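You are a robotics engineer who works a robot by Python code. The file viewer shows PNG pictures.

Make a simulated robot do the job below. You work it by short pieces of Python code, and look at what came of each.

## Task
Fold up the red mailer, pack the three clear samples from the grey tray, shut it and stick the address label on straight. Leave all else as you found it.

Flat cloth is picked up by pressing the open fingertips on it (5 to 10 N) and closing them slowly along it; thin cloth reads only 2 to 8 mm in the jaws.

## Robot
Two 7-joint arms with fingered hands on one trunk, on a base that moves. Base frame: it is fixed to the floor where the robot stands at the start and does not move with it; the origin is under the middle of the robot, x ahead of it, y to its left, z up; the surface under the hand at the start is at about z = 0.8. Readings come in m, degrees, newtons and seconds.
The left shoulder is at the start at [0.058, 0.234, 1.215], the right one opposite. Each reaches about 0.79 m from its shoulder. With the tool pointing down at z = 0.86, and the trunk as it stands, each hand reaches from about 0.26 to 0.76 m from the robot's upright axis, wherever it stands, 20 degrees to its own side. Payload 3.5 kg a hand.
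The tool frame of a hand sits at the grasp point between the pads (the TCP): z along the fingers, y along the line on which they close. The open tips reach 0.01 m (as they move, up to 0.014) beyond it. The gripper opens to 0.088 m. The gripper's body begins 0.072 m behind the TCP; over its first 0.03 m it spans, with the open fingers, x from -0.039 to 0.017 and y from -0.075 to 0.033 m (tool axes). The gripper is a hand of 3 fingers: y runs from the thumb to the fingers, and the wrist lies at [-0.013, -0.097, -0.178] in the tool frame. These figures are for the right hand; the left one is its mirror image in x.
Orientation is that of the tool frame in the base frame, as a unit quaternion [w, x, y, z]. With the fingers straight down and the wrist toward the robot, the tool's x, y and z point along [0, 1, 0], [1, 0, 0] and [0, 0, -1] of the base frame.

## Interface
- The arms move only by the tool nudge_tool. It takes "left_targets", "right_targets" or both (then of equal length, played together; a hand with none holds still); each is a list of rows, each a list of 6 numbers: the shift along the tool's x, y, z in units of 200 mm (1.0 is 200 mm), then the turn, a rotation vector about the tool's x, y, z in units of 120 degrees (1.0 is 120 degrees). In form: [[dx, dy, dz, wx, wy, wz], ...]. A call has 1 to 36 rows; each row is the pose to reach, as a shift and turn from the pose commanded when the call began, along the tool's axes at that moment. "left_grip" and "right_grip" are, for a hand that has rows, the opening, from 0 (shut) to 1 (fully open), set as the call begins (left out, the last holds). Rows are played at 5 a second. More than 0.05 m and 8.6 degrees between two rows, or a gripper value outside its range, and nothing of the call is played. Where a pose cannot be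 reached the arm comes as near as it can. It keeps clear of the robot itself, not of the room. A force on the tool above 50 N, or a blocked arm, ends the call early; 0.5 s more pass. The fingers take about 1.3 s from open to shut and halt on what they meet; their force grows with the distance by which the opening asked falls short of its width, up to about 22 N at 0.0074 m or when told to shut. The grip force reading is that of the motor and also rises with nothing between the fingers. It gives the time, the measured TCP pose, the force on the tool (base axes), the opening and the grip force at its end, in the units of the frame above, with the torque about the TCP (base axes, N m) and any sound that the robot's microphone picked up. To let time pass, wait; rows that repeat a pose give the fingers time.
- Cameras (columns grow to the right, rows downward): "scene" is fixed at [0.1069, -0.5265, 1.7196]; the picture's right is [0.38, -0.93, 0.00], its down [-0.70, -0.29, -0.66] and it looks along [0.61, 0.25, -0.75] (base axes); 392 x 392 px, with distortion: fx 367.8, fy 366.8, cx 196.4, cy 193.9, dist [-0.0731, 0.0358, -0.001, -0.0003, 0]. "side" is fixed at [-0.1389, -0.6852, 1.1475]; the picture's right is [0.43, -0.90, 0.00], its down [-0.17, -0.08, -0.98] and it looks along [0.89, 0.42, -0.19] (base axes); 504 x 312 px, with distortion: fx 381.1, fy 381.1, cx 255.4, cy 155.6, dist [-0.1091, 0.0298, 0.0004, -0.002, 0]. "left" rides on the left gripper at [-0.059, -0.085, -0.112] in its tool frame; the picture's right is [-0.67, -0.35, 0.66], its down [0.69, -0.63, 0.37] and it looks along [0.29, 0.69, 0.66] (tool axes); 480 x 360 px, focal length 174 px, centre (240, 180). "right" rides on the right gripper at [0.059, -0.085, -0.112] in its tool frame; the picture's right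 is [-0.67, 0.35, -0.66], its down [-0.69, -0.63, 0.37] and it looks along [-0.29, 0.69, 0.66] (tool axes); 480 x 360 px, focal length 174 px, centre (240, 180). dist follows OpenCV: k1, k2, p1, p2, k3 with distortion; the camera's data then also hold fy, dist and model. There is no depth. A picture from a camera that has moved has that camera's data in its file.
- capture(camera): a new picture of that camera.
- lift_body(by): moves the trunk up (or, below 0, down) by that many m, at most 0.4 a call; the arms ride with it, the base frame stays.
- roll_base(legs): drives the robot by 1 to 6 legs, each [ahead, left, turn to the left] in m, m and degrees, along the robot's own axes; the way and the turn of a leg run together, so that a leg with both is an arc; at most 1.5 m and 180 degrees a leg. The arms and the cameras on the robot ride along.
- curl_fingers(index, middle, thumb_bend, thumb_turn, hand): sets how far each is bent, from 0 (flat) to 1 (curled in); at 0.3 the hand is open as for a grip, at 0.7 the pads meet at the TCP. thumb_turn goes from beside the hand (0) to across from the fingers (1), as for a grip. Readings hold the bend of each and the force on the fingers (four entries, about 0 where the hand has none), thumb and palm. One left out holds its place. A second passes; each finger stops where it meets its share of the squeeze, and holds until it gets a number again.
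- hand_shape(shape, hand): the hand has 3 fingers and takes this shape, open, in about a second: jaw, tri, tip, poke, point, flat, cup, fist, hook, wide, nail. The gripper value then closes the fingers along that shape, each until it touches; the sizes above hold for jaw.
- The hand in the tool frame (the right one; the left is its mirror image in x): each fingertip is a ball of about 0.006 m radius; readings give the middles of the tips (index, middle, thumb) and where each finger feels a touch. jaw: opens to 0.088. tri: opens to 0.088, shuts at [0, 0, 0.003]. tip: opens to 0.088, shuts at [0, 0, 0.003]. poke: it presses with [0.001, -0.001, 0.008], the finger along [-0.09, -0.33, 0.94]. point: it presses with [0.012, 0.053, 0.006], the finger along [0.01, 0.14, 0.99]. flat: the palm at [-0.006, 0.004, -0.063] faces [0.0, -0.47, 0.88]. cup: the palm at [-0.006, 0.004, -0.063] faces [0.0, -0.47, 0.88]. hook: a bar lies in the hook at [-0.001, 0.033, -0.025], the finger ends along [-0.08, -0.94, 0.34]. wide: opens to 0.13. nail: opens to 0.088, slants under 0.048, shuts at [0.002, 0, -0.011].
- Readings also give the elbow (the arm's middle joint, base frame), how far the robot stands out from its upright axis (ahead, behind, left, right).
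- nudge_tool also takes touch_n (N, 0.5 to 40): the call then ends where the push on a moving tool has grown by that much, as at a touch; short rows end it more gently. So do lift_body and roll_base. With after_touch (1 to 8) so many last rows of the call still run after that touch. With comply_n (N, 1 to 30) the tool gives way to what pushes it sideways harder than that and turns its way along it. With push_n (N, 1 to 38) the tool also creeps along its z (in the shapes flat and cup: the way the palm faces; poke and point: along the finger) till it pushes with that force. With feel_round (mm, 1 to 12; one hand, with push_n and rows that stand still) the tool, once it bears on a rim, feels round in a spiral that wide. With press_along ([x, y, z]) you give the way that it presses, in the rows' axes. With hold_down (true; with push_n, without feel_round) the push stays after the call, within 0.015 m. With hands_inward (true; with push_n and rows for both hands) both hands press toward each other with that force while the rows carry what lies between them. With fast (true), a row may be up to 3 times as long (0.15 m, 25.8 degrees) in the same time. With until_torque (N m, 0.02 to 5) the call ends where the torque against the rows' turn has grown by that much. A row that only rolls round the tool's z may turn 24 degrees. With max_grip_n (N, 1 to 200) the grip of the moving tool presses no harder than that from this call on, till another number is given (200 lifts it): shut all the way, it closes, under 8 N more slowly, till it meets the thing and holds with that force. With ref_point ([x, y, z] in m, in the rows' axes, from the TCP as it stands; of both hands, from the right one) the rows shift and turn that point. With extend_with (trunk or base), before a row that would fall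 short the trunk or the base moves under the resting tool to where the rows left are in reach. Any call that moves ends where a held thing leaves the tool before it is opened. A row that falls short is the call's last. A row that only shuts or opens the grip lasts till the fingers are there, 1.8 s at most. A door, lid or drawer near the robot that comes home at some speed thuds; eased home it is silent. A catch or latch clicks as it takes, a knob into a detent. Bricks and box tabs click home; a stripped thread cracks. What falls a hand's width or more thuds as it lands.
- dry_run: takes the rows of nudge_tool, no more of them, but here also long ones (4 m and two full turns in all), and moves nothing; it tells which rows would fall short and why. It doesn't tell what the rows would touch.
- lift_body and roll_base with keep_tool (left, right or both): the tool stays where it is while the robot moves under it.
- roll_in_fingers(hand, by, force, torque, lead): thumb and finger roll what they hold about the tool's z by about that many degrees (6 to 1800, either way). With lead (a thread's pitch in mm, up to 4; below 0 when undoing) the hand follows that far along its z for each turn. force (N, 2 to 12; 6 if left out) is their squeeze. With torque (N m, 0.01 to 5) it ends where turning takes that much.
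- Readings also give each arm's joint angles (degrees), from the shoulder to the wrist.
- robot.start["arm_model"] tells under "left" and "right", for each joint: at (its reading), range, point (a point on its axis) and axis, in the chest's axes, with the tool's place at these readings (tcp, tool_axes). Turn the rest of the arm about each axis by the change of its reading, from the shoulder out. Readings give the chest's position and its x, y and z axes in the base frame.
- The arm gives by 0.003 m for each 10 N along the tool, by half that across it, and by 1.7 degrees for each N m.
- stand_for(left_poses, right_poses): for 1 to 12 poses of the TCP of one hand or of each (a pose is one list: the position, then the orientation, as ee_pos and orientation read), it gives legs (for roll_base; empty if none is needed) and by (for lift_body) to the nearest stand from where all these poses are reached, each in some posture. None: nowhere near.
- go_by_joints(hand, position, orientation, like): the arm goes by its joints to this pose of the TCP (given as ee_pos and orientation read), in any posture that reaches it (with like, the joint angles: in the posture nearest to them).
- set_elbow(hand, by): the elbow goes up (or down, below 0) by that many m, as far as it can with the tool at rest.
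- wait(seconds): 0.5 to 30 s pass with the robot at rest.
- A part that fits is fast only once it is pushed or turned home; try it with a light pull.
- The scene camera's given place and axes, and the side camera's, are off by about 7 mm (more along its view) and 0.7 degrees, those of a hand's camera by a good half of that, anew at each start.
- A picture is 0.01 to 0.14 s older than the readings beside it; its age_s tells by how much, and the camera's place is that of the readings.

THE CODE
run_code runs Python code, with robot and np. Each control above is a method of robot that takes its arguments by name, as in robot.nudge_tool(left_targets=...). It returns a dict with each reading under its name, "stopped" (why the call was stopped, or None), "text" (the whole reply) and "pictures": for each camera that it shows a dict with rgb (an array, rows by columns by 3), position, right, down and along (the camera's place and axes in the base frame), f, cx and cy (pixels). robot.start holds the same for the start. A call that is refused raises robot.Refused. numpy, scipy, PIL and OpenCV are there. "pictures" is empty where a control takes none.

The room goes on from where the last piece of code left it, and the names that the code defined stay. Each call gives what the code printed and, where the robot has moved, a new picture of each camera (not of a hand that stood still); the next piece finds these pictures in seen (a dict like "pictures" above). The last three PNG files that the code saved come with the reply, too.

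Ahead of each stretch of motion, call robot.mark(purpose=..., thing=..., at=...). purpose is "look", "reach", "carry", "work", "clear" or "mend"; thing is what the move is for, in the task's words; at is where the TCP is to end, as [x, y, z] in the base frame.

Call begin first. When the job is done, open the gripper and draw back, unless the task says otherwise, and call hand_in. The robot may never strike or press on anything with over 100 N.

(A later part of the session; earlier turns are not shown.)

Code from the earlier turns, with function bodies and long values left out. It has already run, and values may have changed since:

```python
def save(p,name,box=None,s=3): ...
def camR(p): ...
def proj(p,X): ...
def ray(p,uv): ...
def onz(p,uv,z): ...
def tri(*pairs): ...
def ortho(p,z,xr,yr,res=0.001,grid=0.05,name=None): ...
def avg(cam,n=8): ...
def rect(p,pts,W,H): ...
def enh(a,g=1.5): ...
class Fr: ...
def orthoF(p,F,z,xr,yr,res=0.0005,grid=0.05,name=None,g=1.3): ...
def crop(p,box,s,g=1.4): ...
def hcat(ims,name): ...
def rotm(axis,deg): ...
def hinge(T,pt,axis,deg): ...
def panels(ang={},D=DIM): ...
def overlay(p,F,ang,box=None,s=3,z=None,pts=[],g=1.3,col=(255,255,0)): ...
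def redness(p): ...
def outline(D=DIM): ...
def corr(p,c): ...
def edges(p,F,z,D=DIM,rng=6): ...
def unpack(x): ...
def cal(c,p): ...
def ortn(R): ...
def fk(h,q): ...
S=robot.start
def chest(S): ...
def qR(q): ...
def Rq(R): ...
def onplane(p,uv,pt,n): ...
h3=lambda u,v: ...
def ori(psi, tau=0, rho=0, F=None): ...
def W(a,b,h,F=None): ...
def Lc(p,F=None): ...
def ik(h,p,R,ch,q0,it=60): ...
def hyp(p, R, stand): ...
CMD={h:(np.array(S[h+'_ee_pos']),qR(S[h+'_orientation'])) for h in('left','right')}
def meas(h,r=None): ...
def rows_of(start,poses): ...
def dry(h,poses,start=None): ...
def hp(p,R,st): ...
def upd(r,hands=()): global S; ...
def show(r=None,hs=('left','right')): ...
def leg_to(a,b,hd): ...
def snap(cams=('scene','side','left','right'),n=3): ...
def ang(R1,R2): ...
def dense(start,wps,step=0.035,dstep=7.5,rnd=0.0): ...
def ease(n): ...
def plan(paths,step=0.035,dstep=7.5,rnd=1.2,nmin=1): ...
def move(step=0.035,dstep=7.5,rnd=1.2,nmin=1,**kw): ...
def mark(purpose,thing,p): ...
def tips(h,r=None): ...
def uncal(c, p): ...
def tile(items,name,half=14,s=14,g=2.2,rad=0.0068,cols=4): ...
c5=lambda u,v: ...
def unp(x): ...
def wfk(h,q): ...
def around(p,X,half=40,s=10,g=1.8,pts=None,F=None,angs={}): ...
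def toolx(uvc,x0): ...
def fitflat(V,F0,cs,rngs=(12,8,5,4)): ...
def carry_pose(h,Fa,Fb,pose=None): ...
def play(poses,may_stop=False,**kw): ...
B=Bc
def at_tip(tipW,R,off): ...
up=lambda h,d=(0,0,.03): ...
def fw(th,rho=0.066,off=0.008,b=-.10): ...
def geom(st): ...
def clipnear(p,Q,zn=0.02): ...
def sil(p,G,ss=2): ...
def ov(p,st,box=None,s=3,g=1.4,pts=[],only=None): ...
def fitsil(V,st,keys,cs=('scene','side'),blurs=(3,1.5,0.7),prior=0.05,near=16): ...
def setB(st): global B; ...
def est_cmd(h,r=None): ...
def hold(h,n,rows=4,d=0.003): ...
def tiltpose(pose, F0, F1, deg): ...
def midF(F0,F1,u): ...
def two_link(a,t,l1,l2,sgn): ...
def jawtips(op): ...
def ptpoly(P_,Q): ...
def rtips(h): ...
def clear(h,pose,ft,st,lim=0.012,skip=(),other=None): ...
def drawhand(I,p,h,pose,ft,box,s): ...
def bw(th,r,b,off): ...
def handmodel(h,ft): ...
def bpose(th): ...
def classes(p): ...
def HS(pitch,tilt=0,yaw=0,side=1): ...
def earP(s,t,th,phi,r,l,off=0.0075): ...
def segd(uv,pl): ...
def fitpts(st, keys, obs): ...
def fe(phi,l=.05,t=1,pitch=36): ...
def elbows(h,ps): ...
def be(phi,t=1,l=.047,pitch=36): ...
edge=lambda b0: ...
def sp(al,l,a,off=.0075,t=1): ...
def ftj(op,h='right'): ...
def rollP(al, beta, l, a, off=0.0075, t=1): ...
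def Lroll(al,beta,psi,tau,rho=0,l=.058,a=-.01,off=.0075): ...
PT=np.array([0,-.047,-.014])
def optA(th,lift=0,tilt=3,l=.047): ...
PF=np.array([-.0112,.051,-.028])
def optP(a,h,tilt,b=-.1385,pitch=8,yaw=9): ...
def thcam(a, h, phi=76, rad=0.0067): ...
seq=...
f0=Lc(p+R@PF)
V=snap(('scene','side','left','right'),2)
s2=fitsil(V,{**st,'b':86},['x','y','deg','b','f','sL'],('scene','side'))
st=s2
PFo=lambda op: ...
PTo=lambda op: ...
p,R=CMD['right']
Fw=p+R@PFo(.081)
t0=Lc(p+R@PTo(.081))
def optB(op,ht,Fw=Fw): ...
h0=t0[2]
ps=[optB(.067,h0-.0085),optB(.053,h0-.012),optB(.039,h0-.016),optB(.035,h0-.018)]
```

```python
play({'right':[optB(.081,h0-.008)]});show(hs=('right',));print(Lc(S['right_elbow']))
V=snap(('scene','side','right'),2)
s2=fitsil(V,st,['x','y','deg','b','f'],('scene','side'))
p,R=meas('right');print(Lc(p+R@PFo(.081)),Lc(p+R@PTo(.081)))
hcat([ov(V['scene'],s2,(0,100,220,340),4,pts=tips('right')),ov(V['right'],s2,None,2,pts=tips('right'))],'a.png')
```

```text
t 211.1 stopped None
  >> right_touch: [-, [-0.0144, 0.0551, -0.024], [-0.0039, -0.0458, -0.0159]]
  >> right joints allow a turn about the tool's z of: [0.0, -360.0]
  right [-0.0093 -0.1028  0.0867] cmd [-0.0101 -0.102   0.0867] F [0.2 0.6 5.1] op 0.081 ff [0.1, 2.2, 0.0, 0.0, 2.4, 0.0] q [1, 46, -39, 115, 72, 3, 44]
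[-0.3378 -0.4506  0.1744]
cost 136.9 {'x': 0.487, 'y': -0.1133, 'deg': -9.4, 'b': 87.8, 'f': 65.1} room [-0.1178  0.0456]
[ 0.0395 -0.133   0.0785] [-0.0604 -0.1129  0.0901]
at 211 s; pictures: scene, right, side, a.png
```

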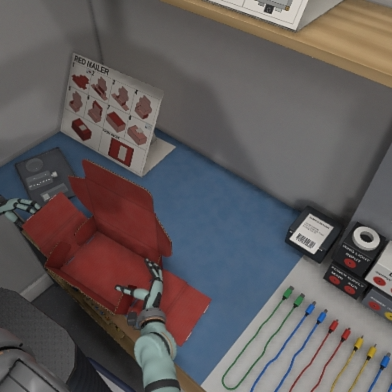

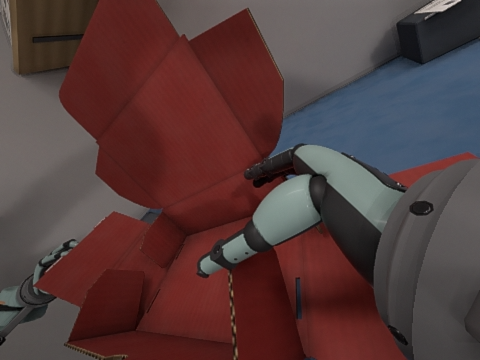

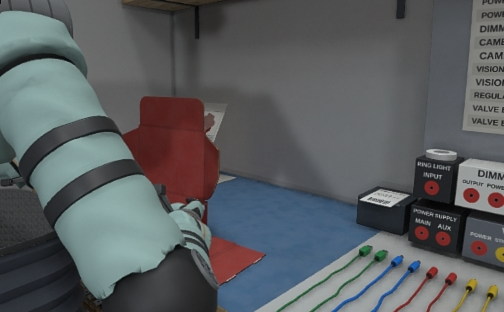

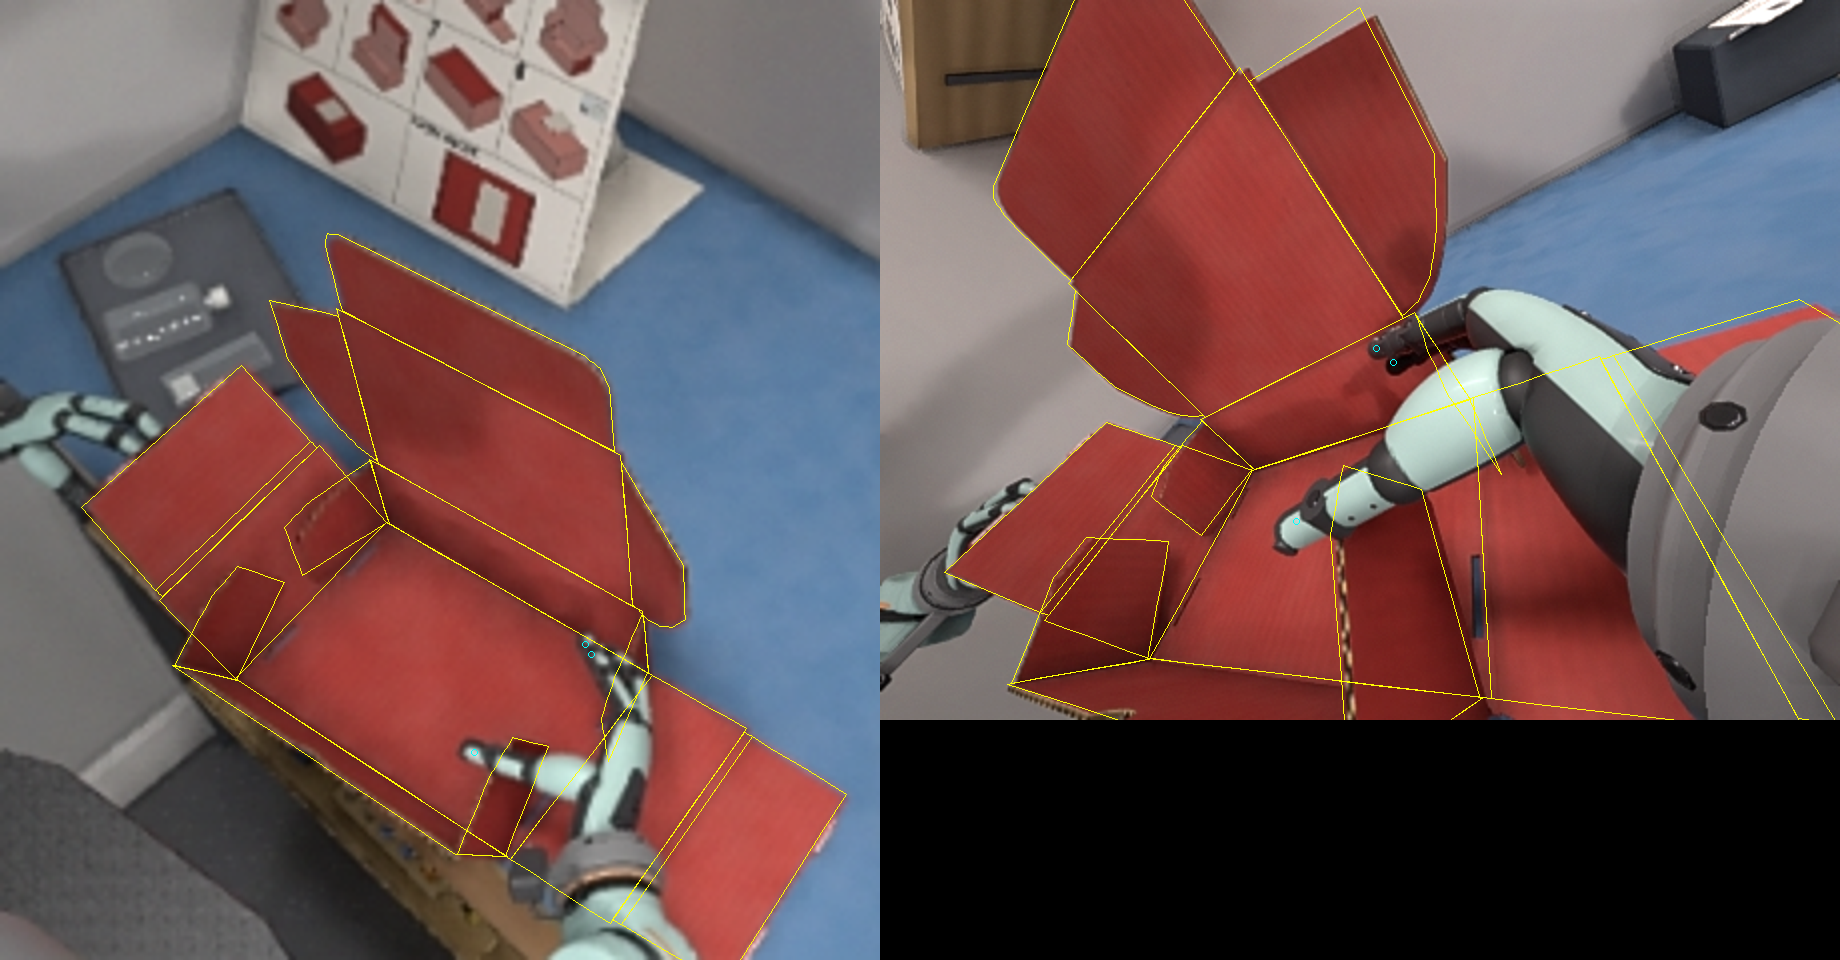

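```python
h1=h0-.008
ps=[optB(.067,h1-.003),optB(.053,h1-.007),optB(.039,h1-.0115),optB(.035,h1-.0135)]
play({'right':ps},right_grip=.4,may_stop=True);show(hs=('right',));print(Lc(S['right_elbow']),S['right_fingertips'])
V=snap(('scene','side','right','left'),2)
s2=fitsil(V,{**st,'f':85},['x','y','deg','b','f','sL'],('scene','side'))
p,R=meas('right');print(Lc(p+R@PFo(.035)),Lc(p+R@PTo(.035)))
hcat([ov(V['scene'],s2,(0,100,220,340),4,pts=tips('right')),ov(V['right'],s2,None,2,pts=tips('right'))],'a.png')
hcat([ov(V['left'],s2,None,2,pts=tips('left'))],'b.png')
```

```text
t 212.6 stopped None
  >> right_touch: [-, [-0.013, 0.0377, -0.0193], [-0.0041, -0.0294, -0.0152]]
  >> right joints allow a turn about the tool's z of: [10.0, -360.0]
  right [ 0.0049 -0.1048  0.0798] cmd [ 0.0034 -0.1042  0.0799] F [ 1.5 -0.3  3.6] op 0.03 ff [0.0, 2.7, 0.0, 0.0, 0.4, 0.0] q [13, 52, -54, 108, 56, 27, 46]
[-0.2877 -0.4662  0.1926] [[0.0054, 0.0141, 0.002], [-0.0083, 0.0208, 0.0016], [0.002, -0.0149, 0.0011]]
cost 53.1 {'x': 0.4847, 'y': -0.114, 'deg': -9.6, 'b': 85.7, 'f': 85.0, 'sL': 51.6} room [-0.1199  0.0443]
[ 0.0403 -0.1327  0.0785] [-0.0289 -0.1175  0.0764]
at 213 s; pictures: scene, right, side, a.png, b.png
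```

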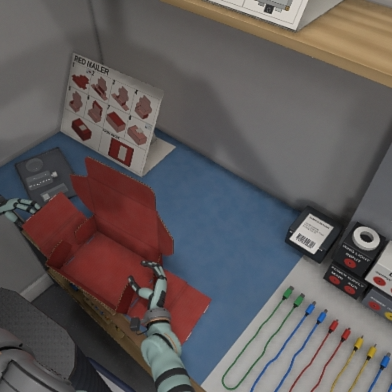

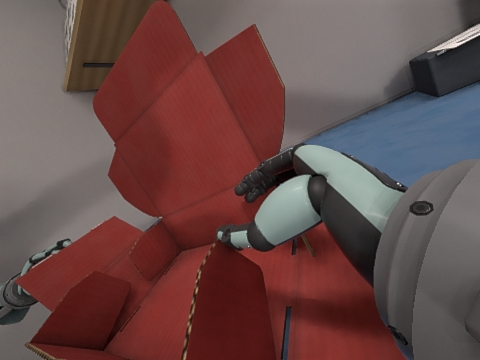

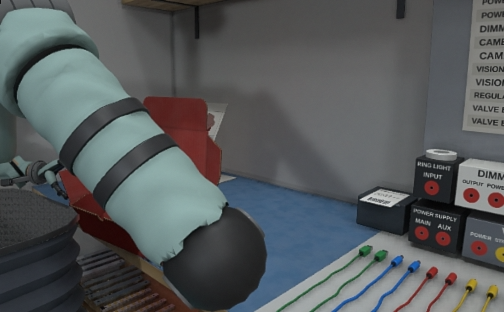

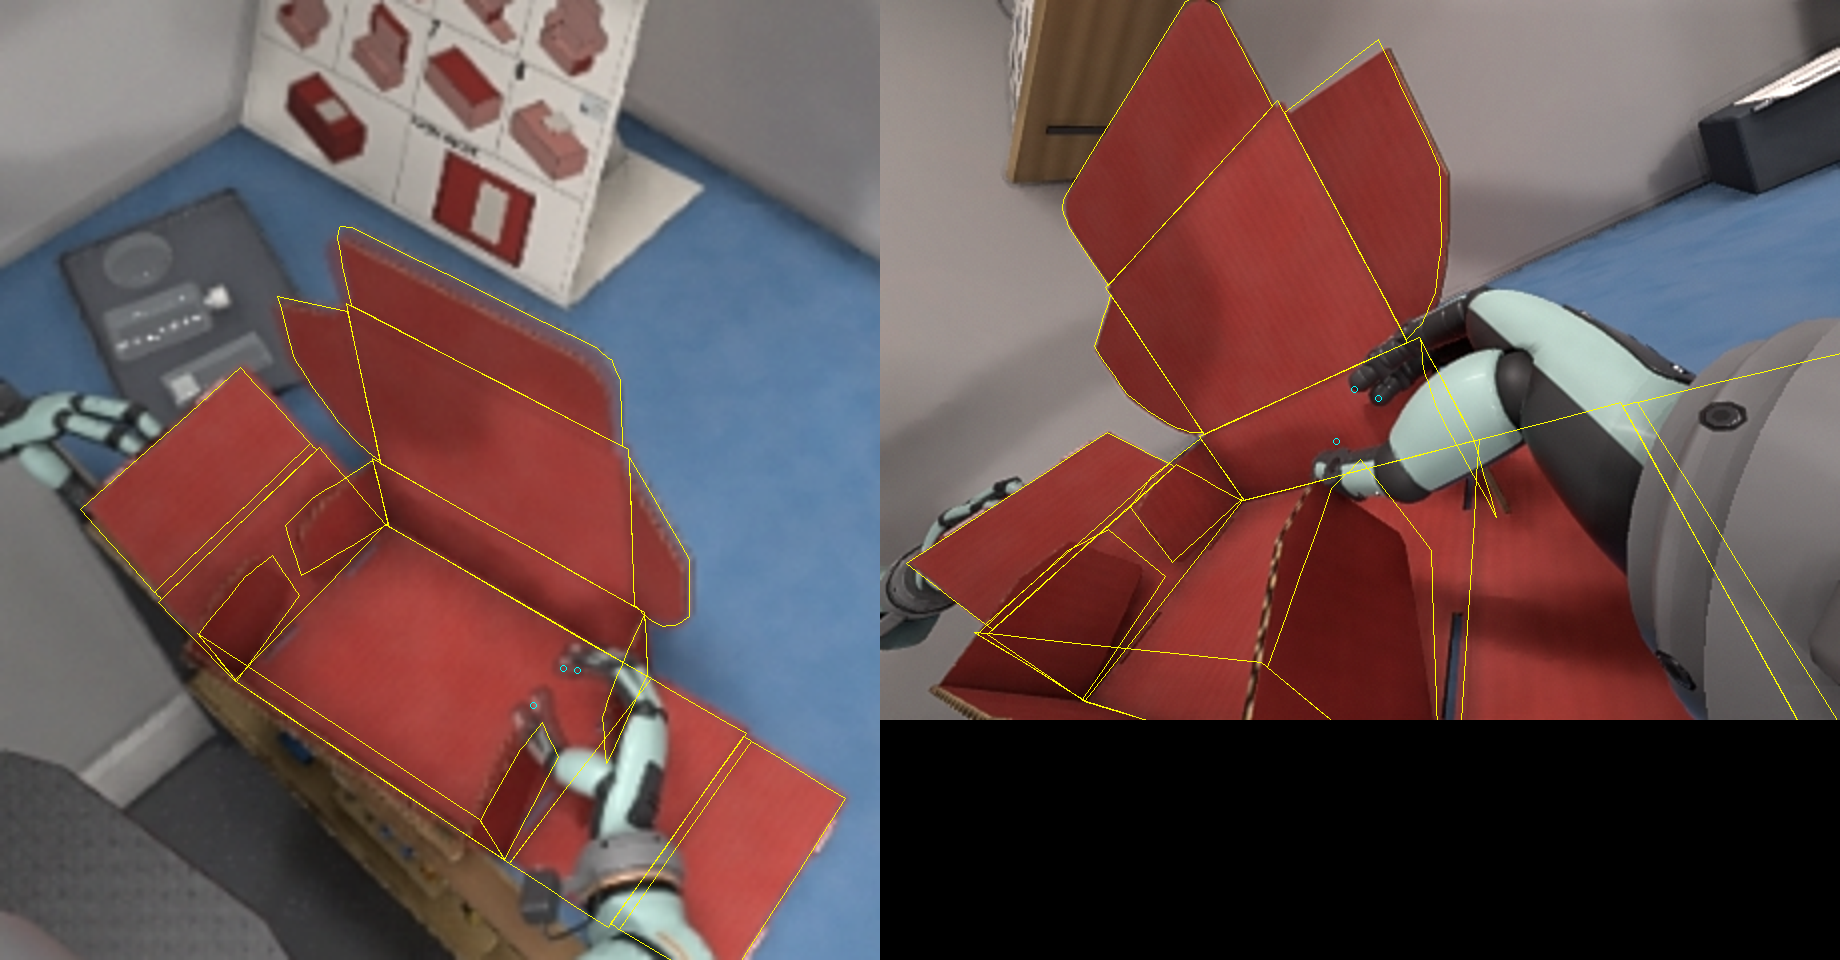

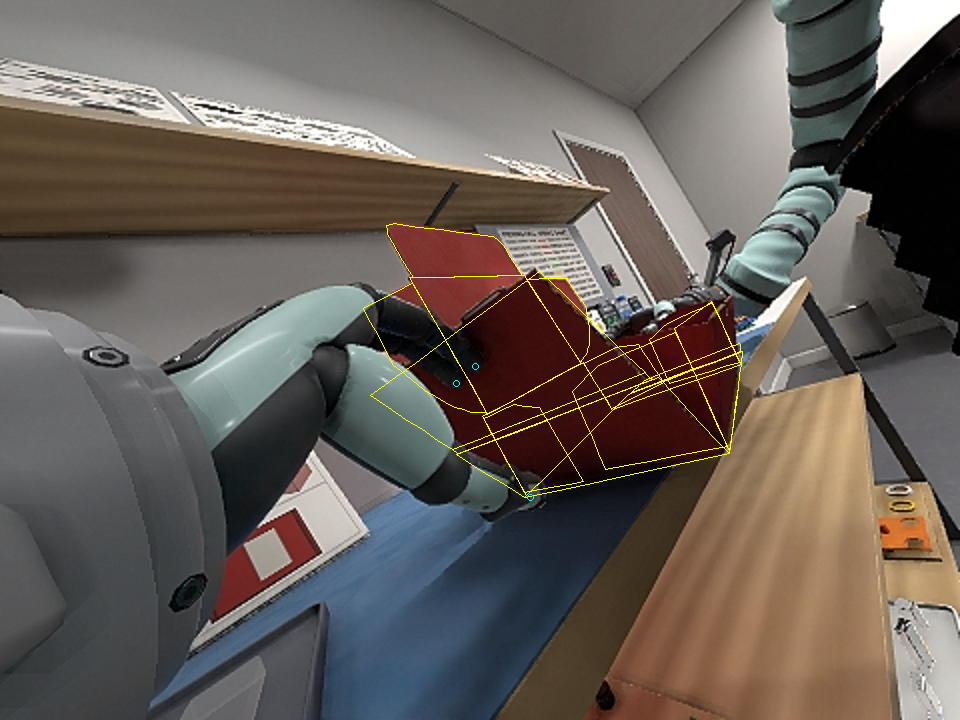

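```python
upd(robot.wait(seconds=.5));show(hs=('right',));print(S['right_fingertips'],S['right_bend'])
V=snap(('scene','side','right','left'),2)
s2=fitsil(V,{**st,'f':72},['x','y','deg','b','f','sL'],('scene','side'))
print(Lc(tips('right')))
hcat([ov(V['scene'],s2,(60,220,200,340),7,pts=tips('right')),ov(V['right'],s2,None,2,pts=tips('right'))],'a.png')
```

```text
t 214.0 stopped None
  >> left_mean force: [-0.18, -0.05, -0.08]
  >> right_mean force: [-0.99, -0.05, 4.44]
  >> right_touch: [-, [-0.0141, 0.0393, -0.0196], -]
  right [ 0.0051 -0.1049  0.0801] cmd [ 0.0034 -0.1042  0.0799] F [-1.7 -0.5  4.5] op 0.0347 ff [0.1, 4.4, 0.1, 0.0, 0.2, 0.0] q [13, 51, -55, 107, 56, 28, 46]
[[0.0055, 0.0222, 0.004], [-0.0093, 0.0248, 0.0039], [-0.0003, -0.0246, 0.0024]] [0.54, 0.52, 0.54, 1.0]
cost 33.9 {'x': 0.4874, 'y': -0.1147, 'deg': -10.0, 'b': 86.2, 'f': 69.3, 'sL': 49.3} room [-0.1171  0.0443]
[[ 0.0266 -0.1037  0.089 ]
 [ 0.0314 -0.1062  0.0749]
 [-0.0183 -0.0988  0.0752]]
at 214 s; pictures: scene, side, a.png
```

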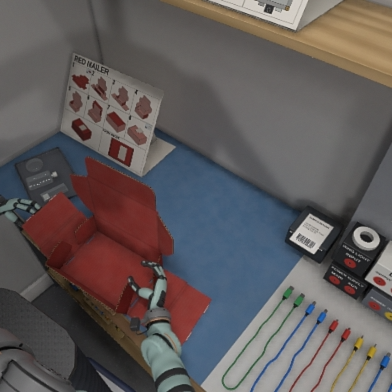

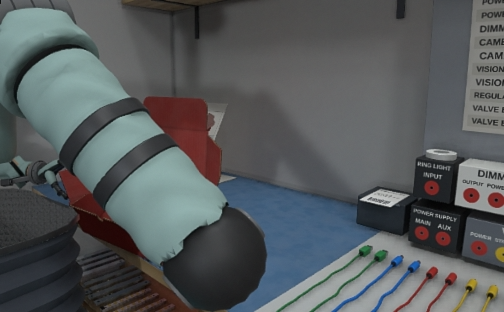

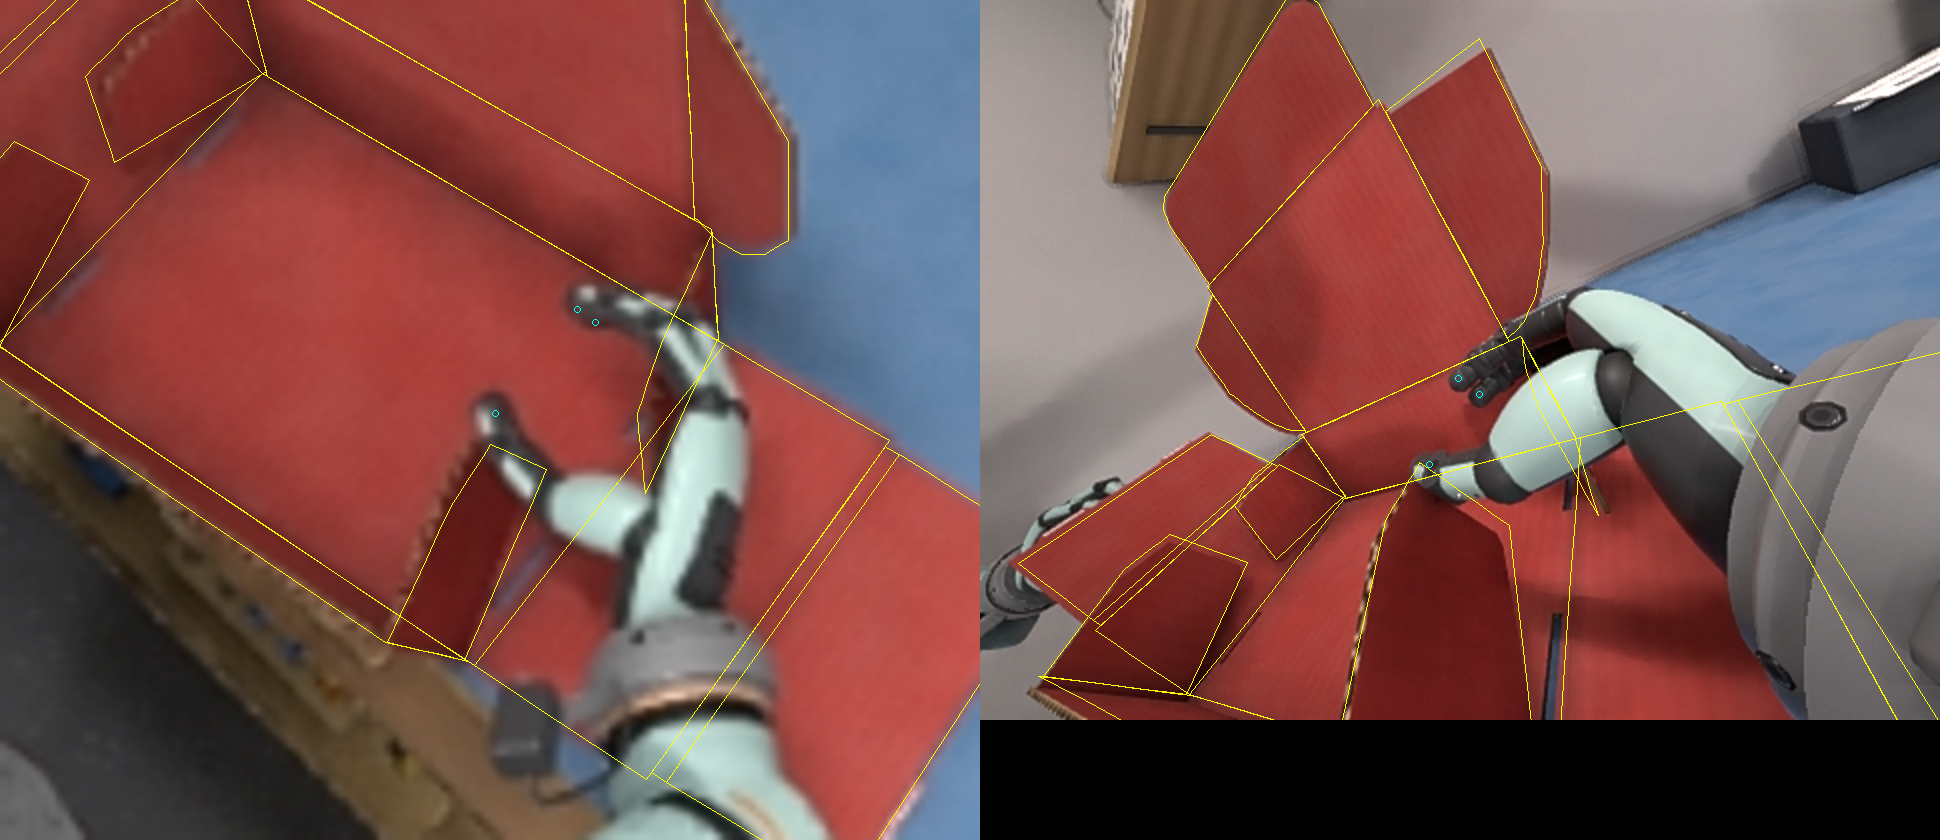

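```python
st={**s2,'f':67};setB(st)
p,R=CMD['right'];Fw=p+R@PFo(.035);print(Lc(Fw))
F1=Fw+B.v([-.005,0,0]);F2=Fw+B.v([-.005,0,-.0005])
mark('mend','hold the front wall of the red mailer upright by its ear',optB(.081,.081,F2)[0])
play({'right':[optB(.035,.084,Fw+B.v([-.001,0,0])),optB(.035,.092,Fw+B.v([-.003,0,0])),optB(.035,.100,F1)]})
play({'right':[optB(.06,.100,F2),optB(.081,.099,F2),optB(.081,.098,F2),optB(.081,.091,F2),optB(.081,.085,F2),optB(.081,.0815,F2)]},right_grip=1.0,may_stop=True)
show(hs=('right',));print(S['right_fingertips'],S['right_bend'])
V=snap(('scene','side','right','left'),2)
s2=fitsil(V,{**st,'f':72},['x','y','deg','b','f','sL'],('scene','side'))
p,R=meas('right');print(Lc(p+R@PFo(.081)),Lc(p+R@PTo(.081)))
hcat([ov(V['scene'],s2,(0,150,200,350),4.5,pts=tips('right')),ov(V['right'],s2,None,2,pts=tips('right'))],'a.png')
```

```text
[ 0.0384 -0.1314  0.0789]
t 214.7 stopped stopped in row 1 (right hand): the held thing left the tool; the commanded pose is now the measured one
  >> right_touch: [-, [-0.0138, 0.0396, -0.0198], -]
  >> right joints allow a turn about the tool's z of: [10.0, -360.0]
  >> stopped in row 1 (right hand): the held thing left the tool; the commanded pose is now the measured one
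  left [-0.0312  0.2394  0.0809] cmd [-0.0333  0.2386  0.0815] F [0.  0.4 1.1] op 0.0598 ff [0.1, 0.0, 0.0, 0.1, 0.1, 0.0] q [6, 65, -36, 93, -23, 66, 50]
  right [ 0.005  -0.1045  0.0801] cmd [ 0.005  -0.1045  0.0801] F [ 0.2 -0.4  3.1] op 0.034 ff [0.1, 3.1, 0.1, 0.1, 0.0, 0.1] q [12, 51, -54, 108, 56, 27, 46]
Traceback (most recent call last):
  File "code97", line 5, in <module>
    play({'right':[optB(.035,.084,Fw+B.v([-.001,0,0])),optB(.035,.092,Fw+B.v([-.003,0,0])),optB(.035,.100,F1)]})
    ~~~~^^^^^^^^^^^^^^^^^^^^^^^^^^^^^^^^^^^^^^^^^^^^^^^^^^^^^^^^^^^^^^^^^^^^^^^^^^^^^^^^^^^^^^^^^^^^^^^^^^^^^^^^
  File "code30", line 6, in play
    show();raise RuntimeError('stopped: '+str(r['stopped']))
           ^^^^^^^^^^^^^^^^^^^^^^^^^^^^^^^^^^^^^^^^^^^^^^^^^
RuntimeError: stopped: stopped in row 1 (right hand): the held thing left the tool; the commanded pose is now the measured one
at 215 s; pictures: scene, side
```

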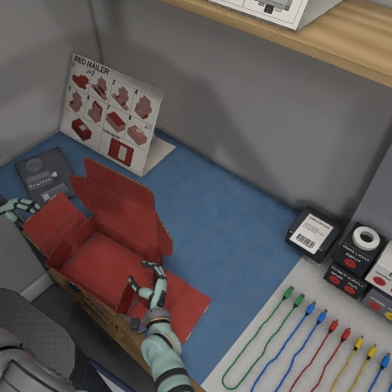

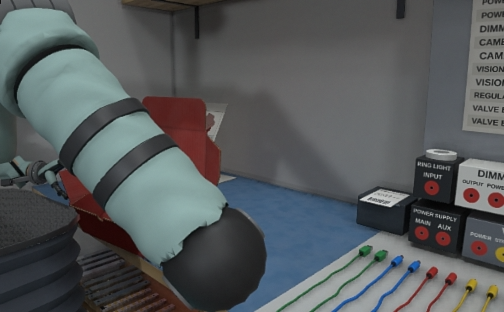

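```python
p,R=CMD['right'];Fw=p+R@PFo(.035)+B.v([-.001,0,-.0002]);print(Lc(Fw))
F1=Fw+B.v([-.005,0,0]);F2=Fw+B.v([-.005,0,-.0005])
play({'right':[optB(.035,.084,Fw+B.v([-.001,0,0])),optB(.035,.092,Fw+B.v([-.003,0,0])),optB(.035,.100,F1)]})
play({'right':[optB(.06,.100,F2),optB(.081,.099,F2),optB(.081,.098,F2),optB(.081,.091,F2),optB(.081,.085,F2),optB(.081,.0815,F2)]},right_grip=1.0,may_stop=True)
show(hs=('right',));print(S['right_fingertips'],S['right_bend'])
V=snap(('scene','side','right','left'),2)
s2=fitsil(V,{**st,'f':72},['x','y','deg','b','f','sL'],('scene','side'))
p,R=meas('right');print(Lc(p+R@PFo(.081)),Lc(p+R@PTo(.081)))
hcat([ov(V['scene'],s2,(0,150,200,350),4.5,pts=tips('right')),ov(V['right'],s2,None,2,pts=tips('right'))],'a.png')
```

```text
[ 0.0395 -0.1324  0.079 ]
t 217.6 stopped None
  >> right_touch: [-, -, [-0.0007, -0.0437, -0.0155]]
  >> right joints allow a turn about the tool's z of: [0.0, -100.0]
  right [-0.0153 -0.1022  0.0845] cmd [-0.0148 -0.1022  0.0825] F [0.3 0.2 5.3] op 0.0877 ff [0.1, 0.1, 0.0, 0.1, 4.9, 0.0] q [-8, 31, -25, 113, 115, -16, -3]
[[0.0043, 0.0499, 0.0019], [-0.0091, 0.0497, 0.0029], [0.0041, -0.0497, 0.0017]] [0.3, 0.3, 0.3, 0.95]
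cost 4.2 {'x': 0.4873, 'y': -0.1145, 'deg': -9.7, 'b': 58.4, 'f': 73.4, 'sL': 51.0} room [-0.1173  0.0445]
[ 0.0341 -0.1322  0.0798] [-0.0665 -0.1124  0.084 ]
at 218 s; pictures: scene, right, side, a.png
```

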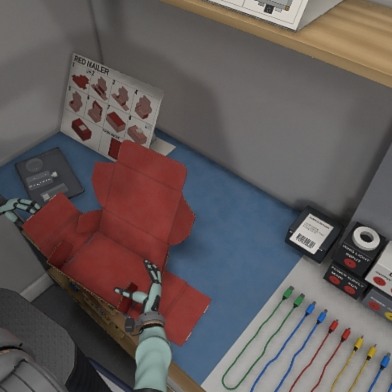

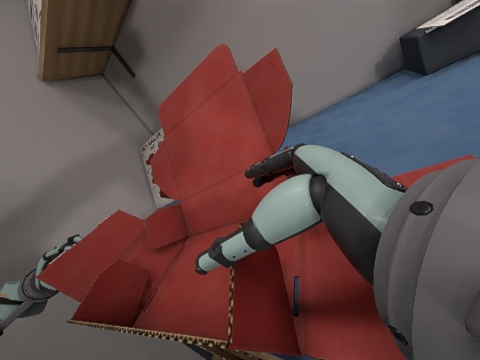

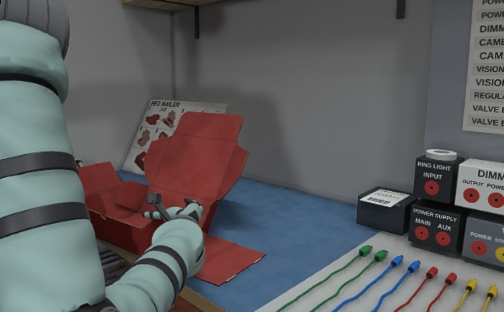

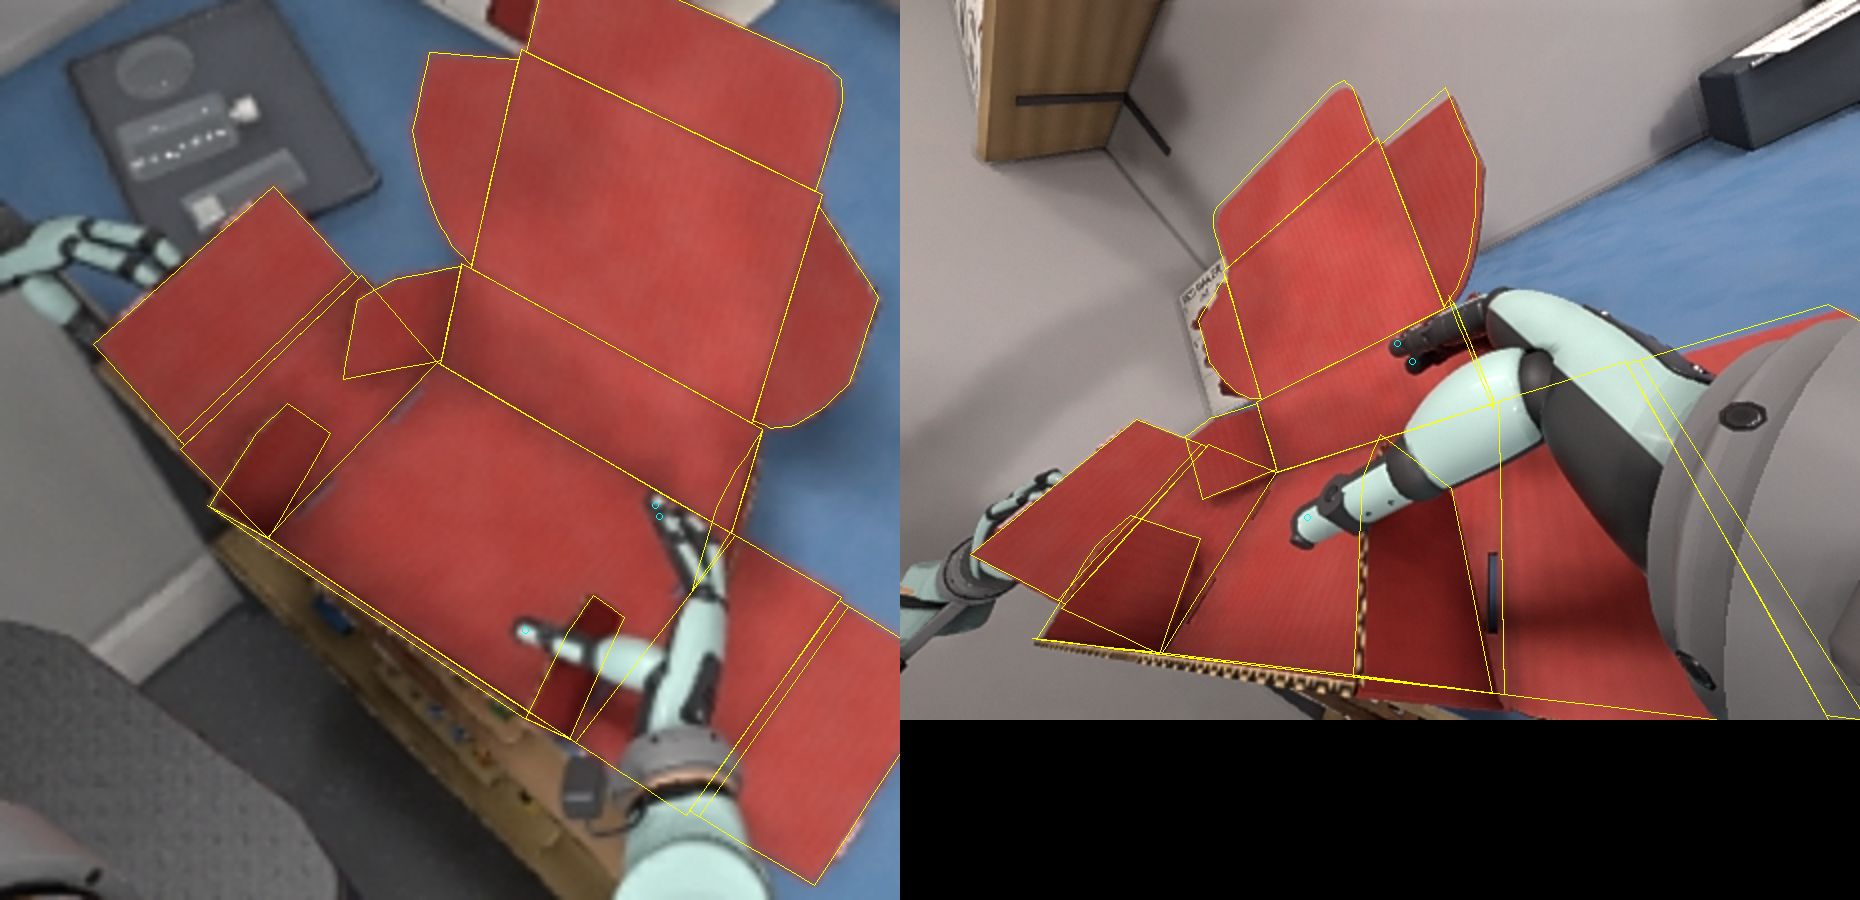

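```python
st={**s2,'bR':68};setB(st)
def optC(a,h,ht,b=-.134,yaw=5):
    from scipy.optimize import brentq
    Fw=W(a,b,h);f=lambda t:Lc(Fw+HS(8,t,yaw)@(PTo(.081)-PFo(.081)))[2]-ht
    return at_tip(Fw,HS(8,brentq(f,-40,40),yaw),PFo(.081))
seq=[(.033,.088,.092,-.133,8),(.038,.098,.103,-.134,7),(.058,.103,.108),(.08,.099,.108),(.09,.090,.106),(.082,.085,.104),(.069,.0825,.102),(.056,.0805,.100),(.046,.0792,.099),(.041,.0785,.097)]
ps=[optC(*s) for s in seq]
for P in ps[-4:]: print(Lc(P[0]),Lc(P[0]+P[1]@PTo(.081)),Lc(P[0]+P[1]@np.array([0,-.05,.002])))
print([e[1].round().tolist() for e in elbows('right',ps)][-1])
mark('mend','hold both long walls of the red mailer upright by their ears',ps[-1][0]);play({'right':ps})
show(hs=('right',))
V=snap(('scene','side','right','left'),2)
s2=fitsil(V,{**st,'f':70,'b':86},['x','y','deg','b','f','sL'],('scene','side'));setB(s2)
p,R=meas('right');print(Lc(p+R@PFo(.081)),Lc(p+R@PTo(.081)))
hcat([ov(V['scene'],s2,(0,150,200,350),4.5,pts=tips('right')),ov(V['right'],s2,None,2,pts=tips('right'))],'a.png')
```

```text
[ 0.019  -0.1072  0.0947] [-0.0308 -0.1208  0.102 ] [-0.0304 -0.101   0.0991]
[ 0.006  -0.1072  0.0927] [-0.0438 -0.1208  0.1   ] [-0.0434 -0.101   0.0971]
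[-0.0039 -0.1072  0.0916] [-0.0538 -0.1208  0.099 ] [-0.0533 -0.101   0.0961]
[-0.0091 -0.1072  0.0902] [-0.059  -0.1208  0.097 ] [-0.0586 -0.101   0.0941]
[1.0, 46.0, -35.0, 114.0, 112.0, -7.0, 13.0]
t 220.1 stopped None
  >> right_touch: [-, [-0.0135, 0.0548, -0.0271], -]
  >> right joints allow a turn about the tool's z of: [0.0, 0.0]
  right [-0.009  -0.106   0.0916] cmd [-0.0091 -0.1072  0.0902] F [-0.   0.8  2.6] op 0.0816 ff [0.1, 2.9, 0.1, 0.1, 0.1, 0.1] q [2, 48, -37, 115, 110, -5, 16]
cost 74.7 {'x': 0.4897, 'y': -0.1125, 'deg': -11.3, 'b': 87.4, 'f': 70.3, 'sL': 23.8} room [-0.1155  0.047 ]
[ 0.0428 -0.1339  0.0797] [-0.0575 -0.1236  0.0985]
at 222 s; pictures: scene, right, side, a.png
```

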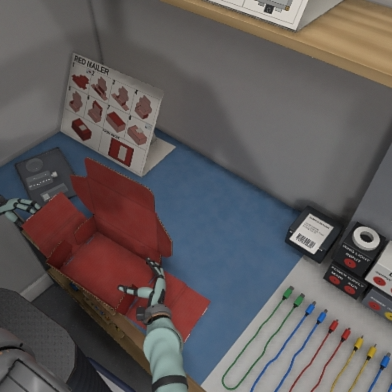

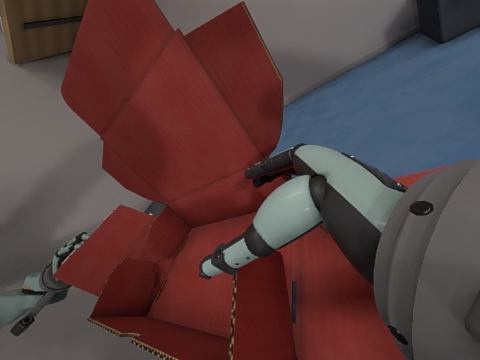

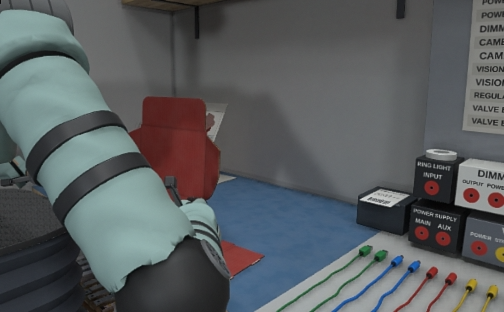

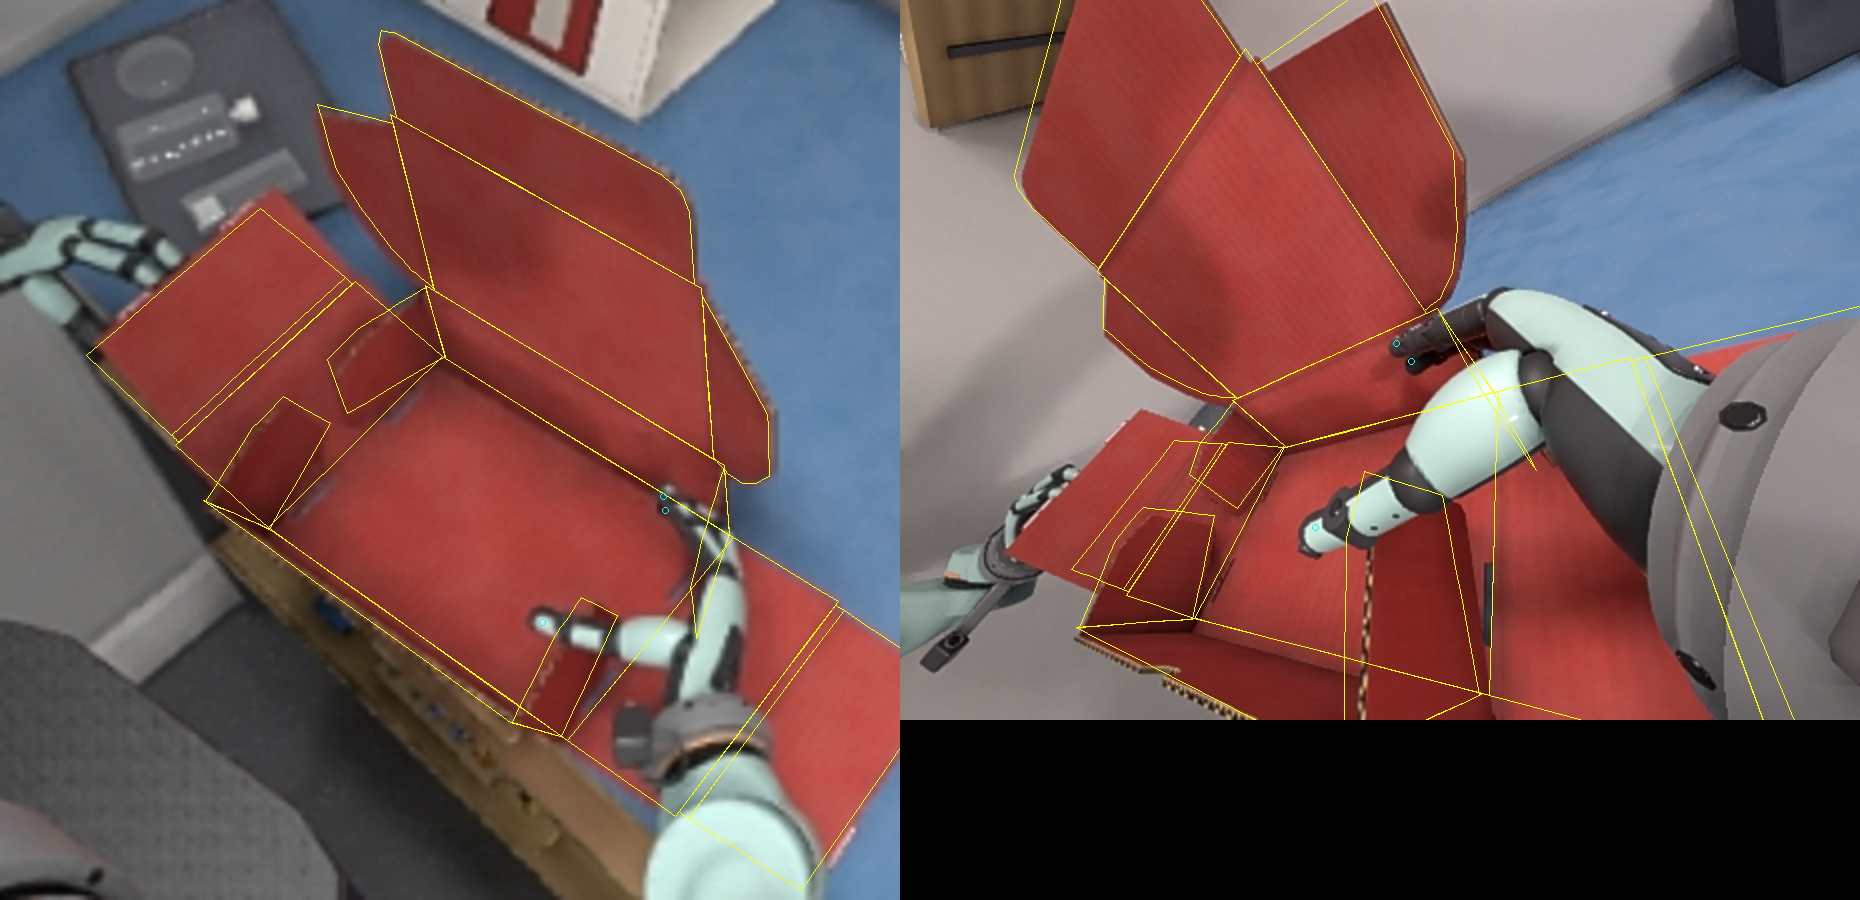

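```python
s2=fitsil(V,{**st,'f':70,'b':87,'sL':51,'fR':92,'wR':22},['x','y','deg','b'],('scene','side','left'));st=s2;setB(st)
p,R=meas('right');print(Lc(p+R@PFo(.081)),Lc(p+R@PTo(.081)))
p,R=CMD['right'];f0=Lc(p+R@PFo(.081));t0=Lc(p+R@PTo(.081));print(f0,t0)
hcat([ov(V['scene'],s2,(0,150,200,350),4.5,pts=tips('right')),ov(V['right'],s2,None,2,pts=tips('right'))],'a.png')
```

```text
cost 126.4 {'x': 0.4842, 'y': -0.1133, 'deg': -10.0, 'b': 86.3} room [-0.1206  0.0448]
[ 0.0451 -0.1331  0.0797] [-0.055  -0.1206  0.0985]
[ 0.045  -0.1344  0.0785] [-0.0551 -0.1218  0.097 ]
at 222 s; pictures: a.png
```

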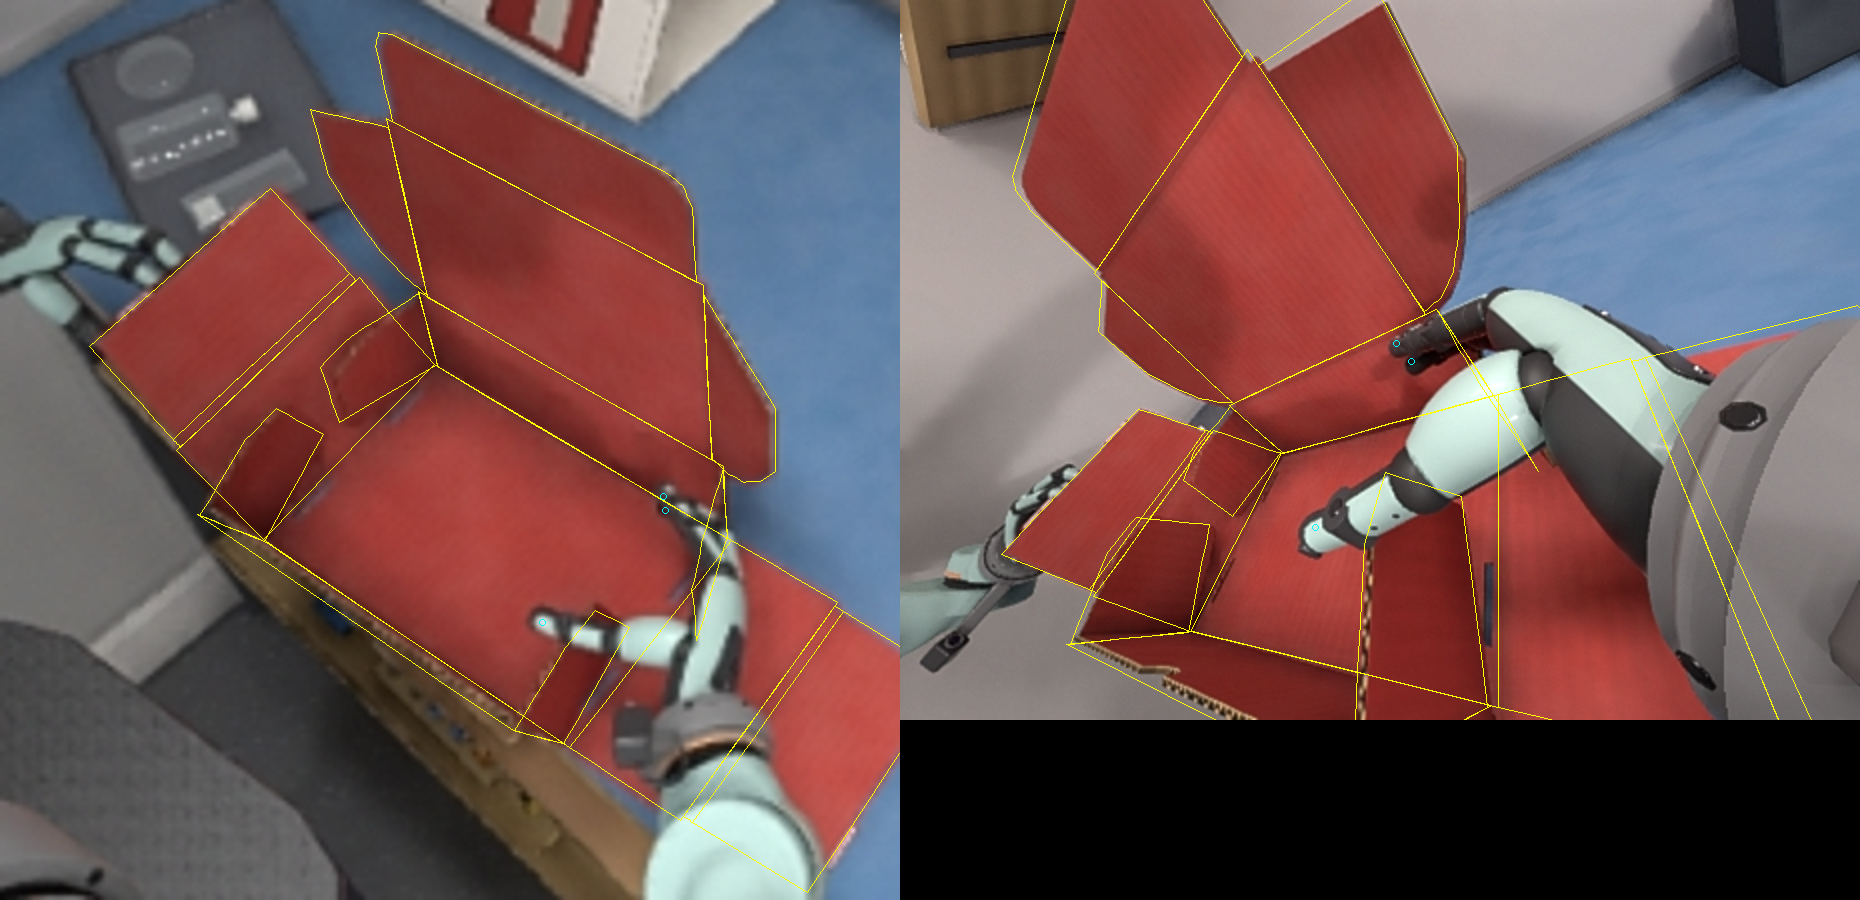

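```python
st={**st,'x':.4862,'y':-.1138,'deg':-10.0,'b':87};setB(st)
p,R=CMD['right'];f0=Lc(p+R@PFo(.081));t0=Lc(p+R@PTo(.081));print(f0,t0)
hts=np.linspace(t0[2],.077,11)[1:]
ps=[optC(f0[0]+np.interp(h,[.077,.086,.1],[.006,0,0]),f0[2]-np.interp(h,[.077,.09,.1],[.0012,0,0]),h,f0[1]) for h in hts]
mark('work','hold the front wall of the red mailer upright by its ear',ps[-1][0]);play({'right':ps},may_stop=True)
show(hs=('right',));print(S['right_fingertips'],S['right_bend'])
V=snap(('scene','side','right','left'),2)
s2=fitsil(V,{**st,'f':80},['x','y','deg','b','f'],('scene','side'))
p,R=meas('right');print(Lc(p+R@PFo(.081)),Lc(p+R@PTo(.081)))
hcat([ov(V['scene'],s2,(0,150,200,350),4.5,pts=tips('right')),ov(V['right'],s2,None,2,pts=tips('right'))],'a.png')
```

```text
[ 0.0428 -0.1343  0.0785] [-0.0573 -0.1216  0.097 ]
t 224.3 stopped None
  >> right_touch: [-, [-0.0139, 0.0528, -0.0277], [-0.0003, -0.0461, -0.0115]]
  >> right joints allow a turn about the tool's z of: [10.0, -90.0]
  right [-0.0028 -0.1084  0.0818] cmd [-0.0026 -0.1075  0.0796] F [1.6 1.1 9. ] op 0.0815 ff [0.1, 3.2, 0.1, 0.0, 5.1, 0.0] q [-7, 29, -20, 108, 120, -27, -4]
[[0.0043, 0.0499, 0.0019], [-0.0089, 0.0496, 0.0035], [0.0032, -0.0479, 0.0]] [0.3, 0.3, 0.37, 0.88]
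cost 2.9 {'x': 0.4843, 'y': -0.1132, 'deg': -10.5, 'b': 83.5, 'f': 74.9} room [-0.1205  0.0449]
[ 0.0487 -0.135   0.0792] [-0.0531 -0.1222  0.0794]
at 225 s; pictures: scene, right, side, a.png
```

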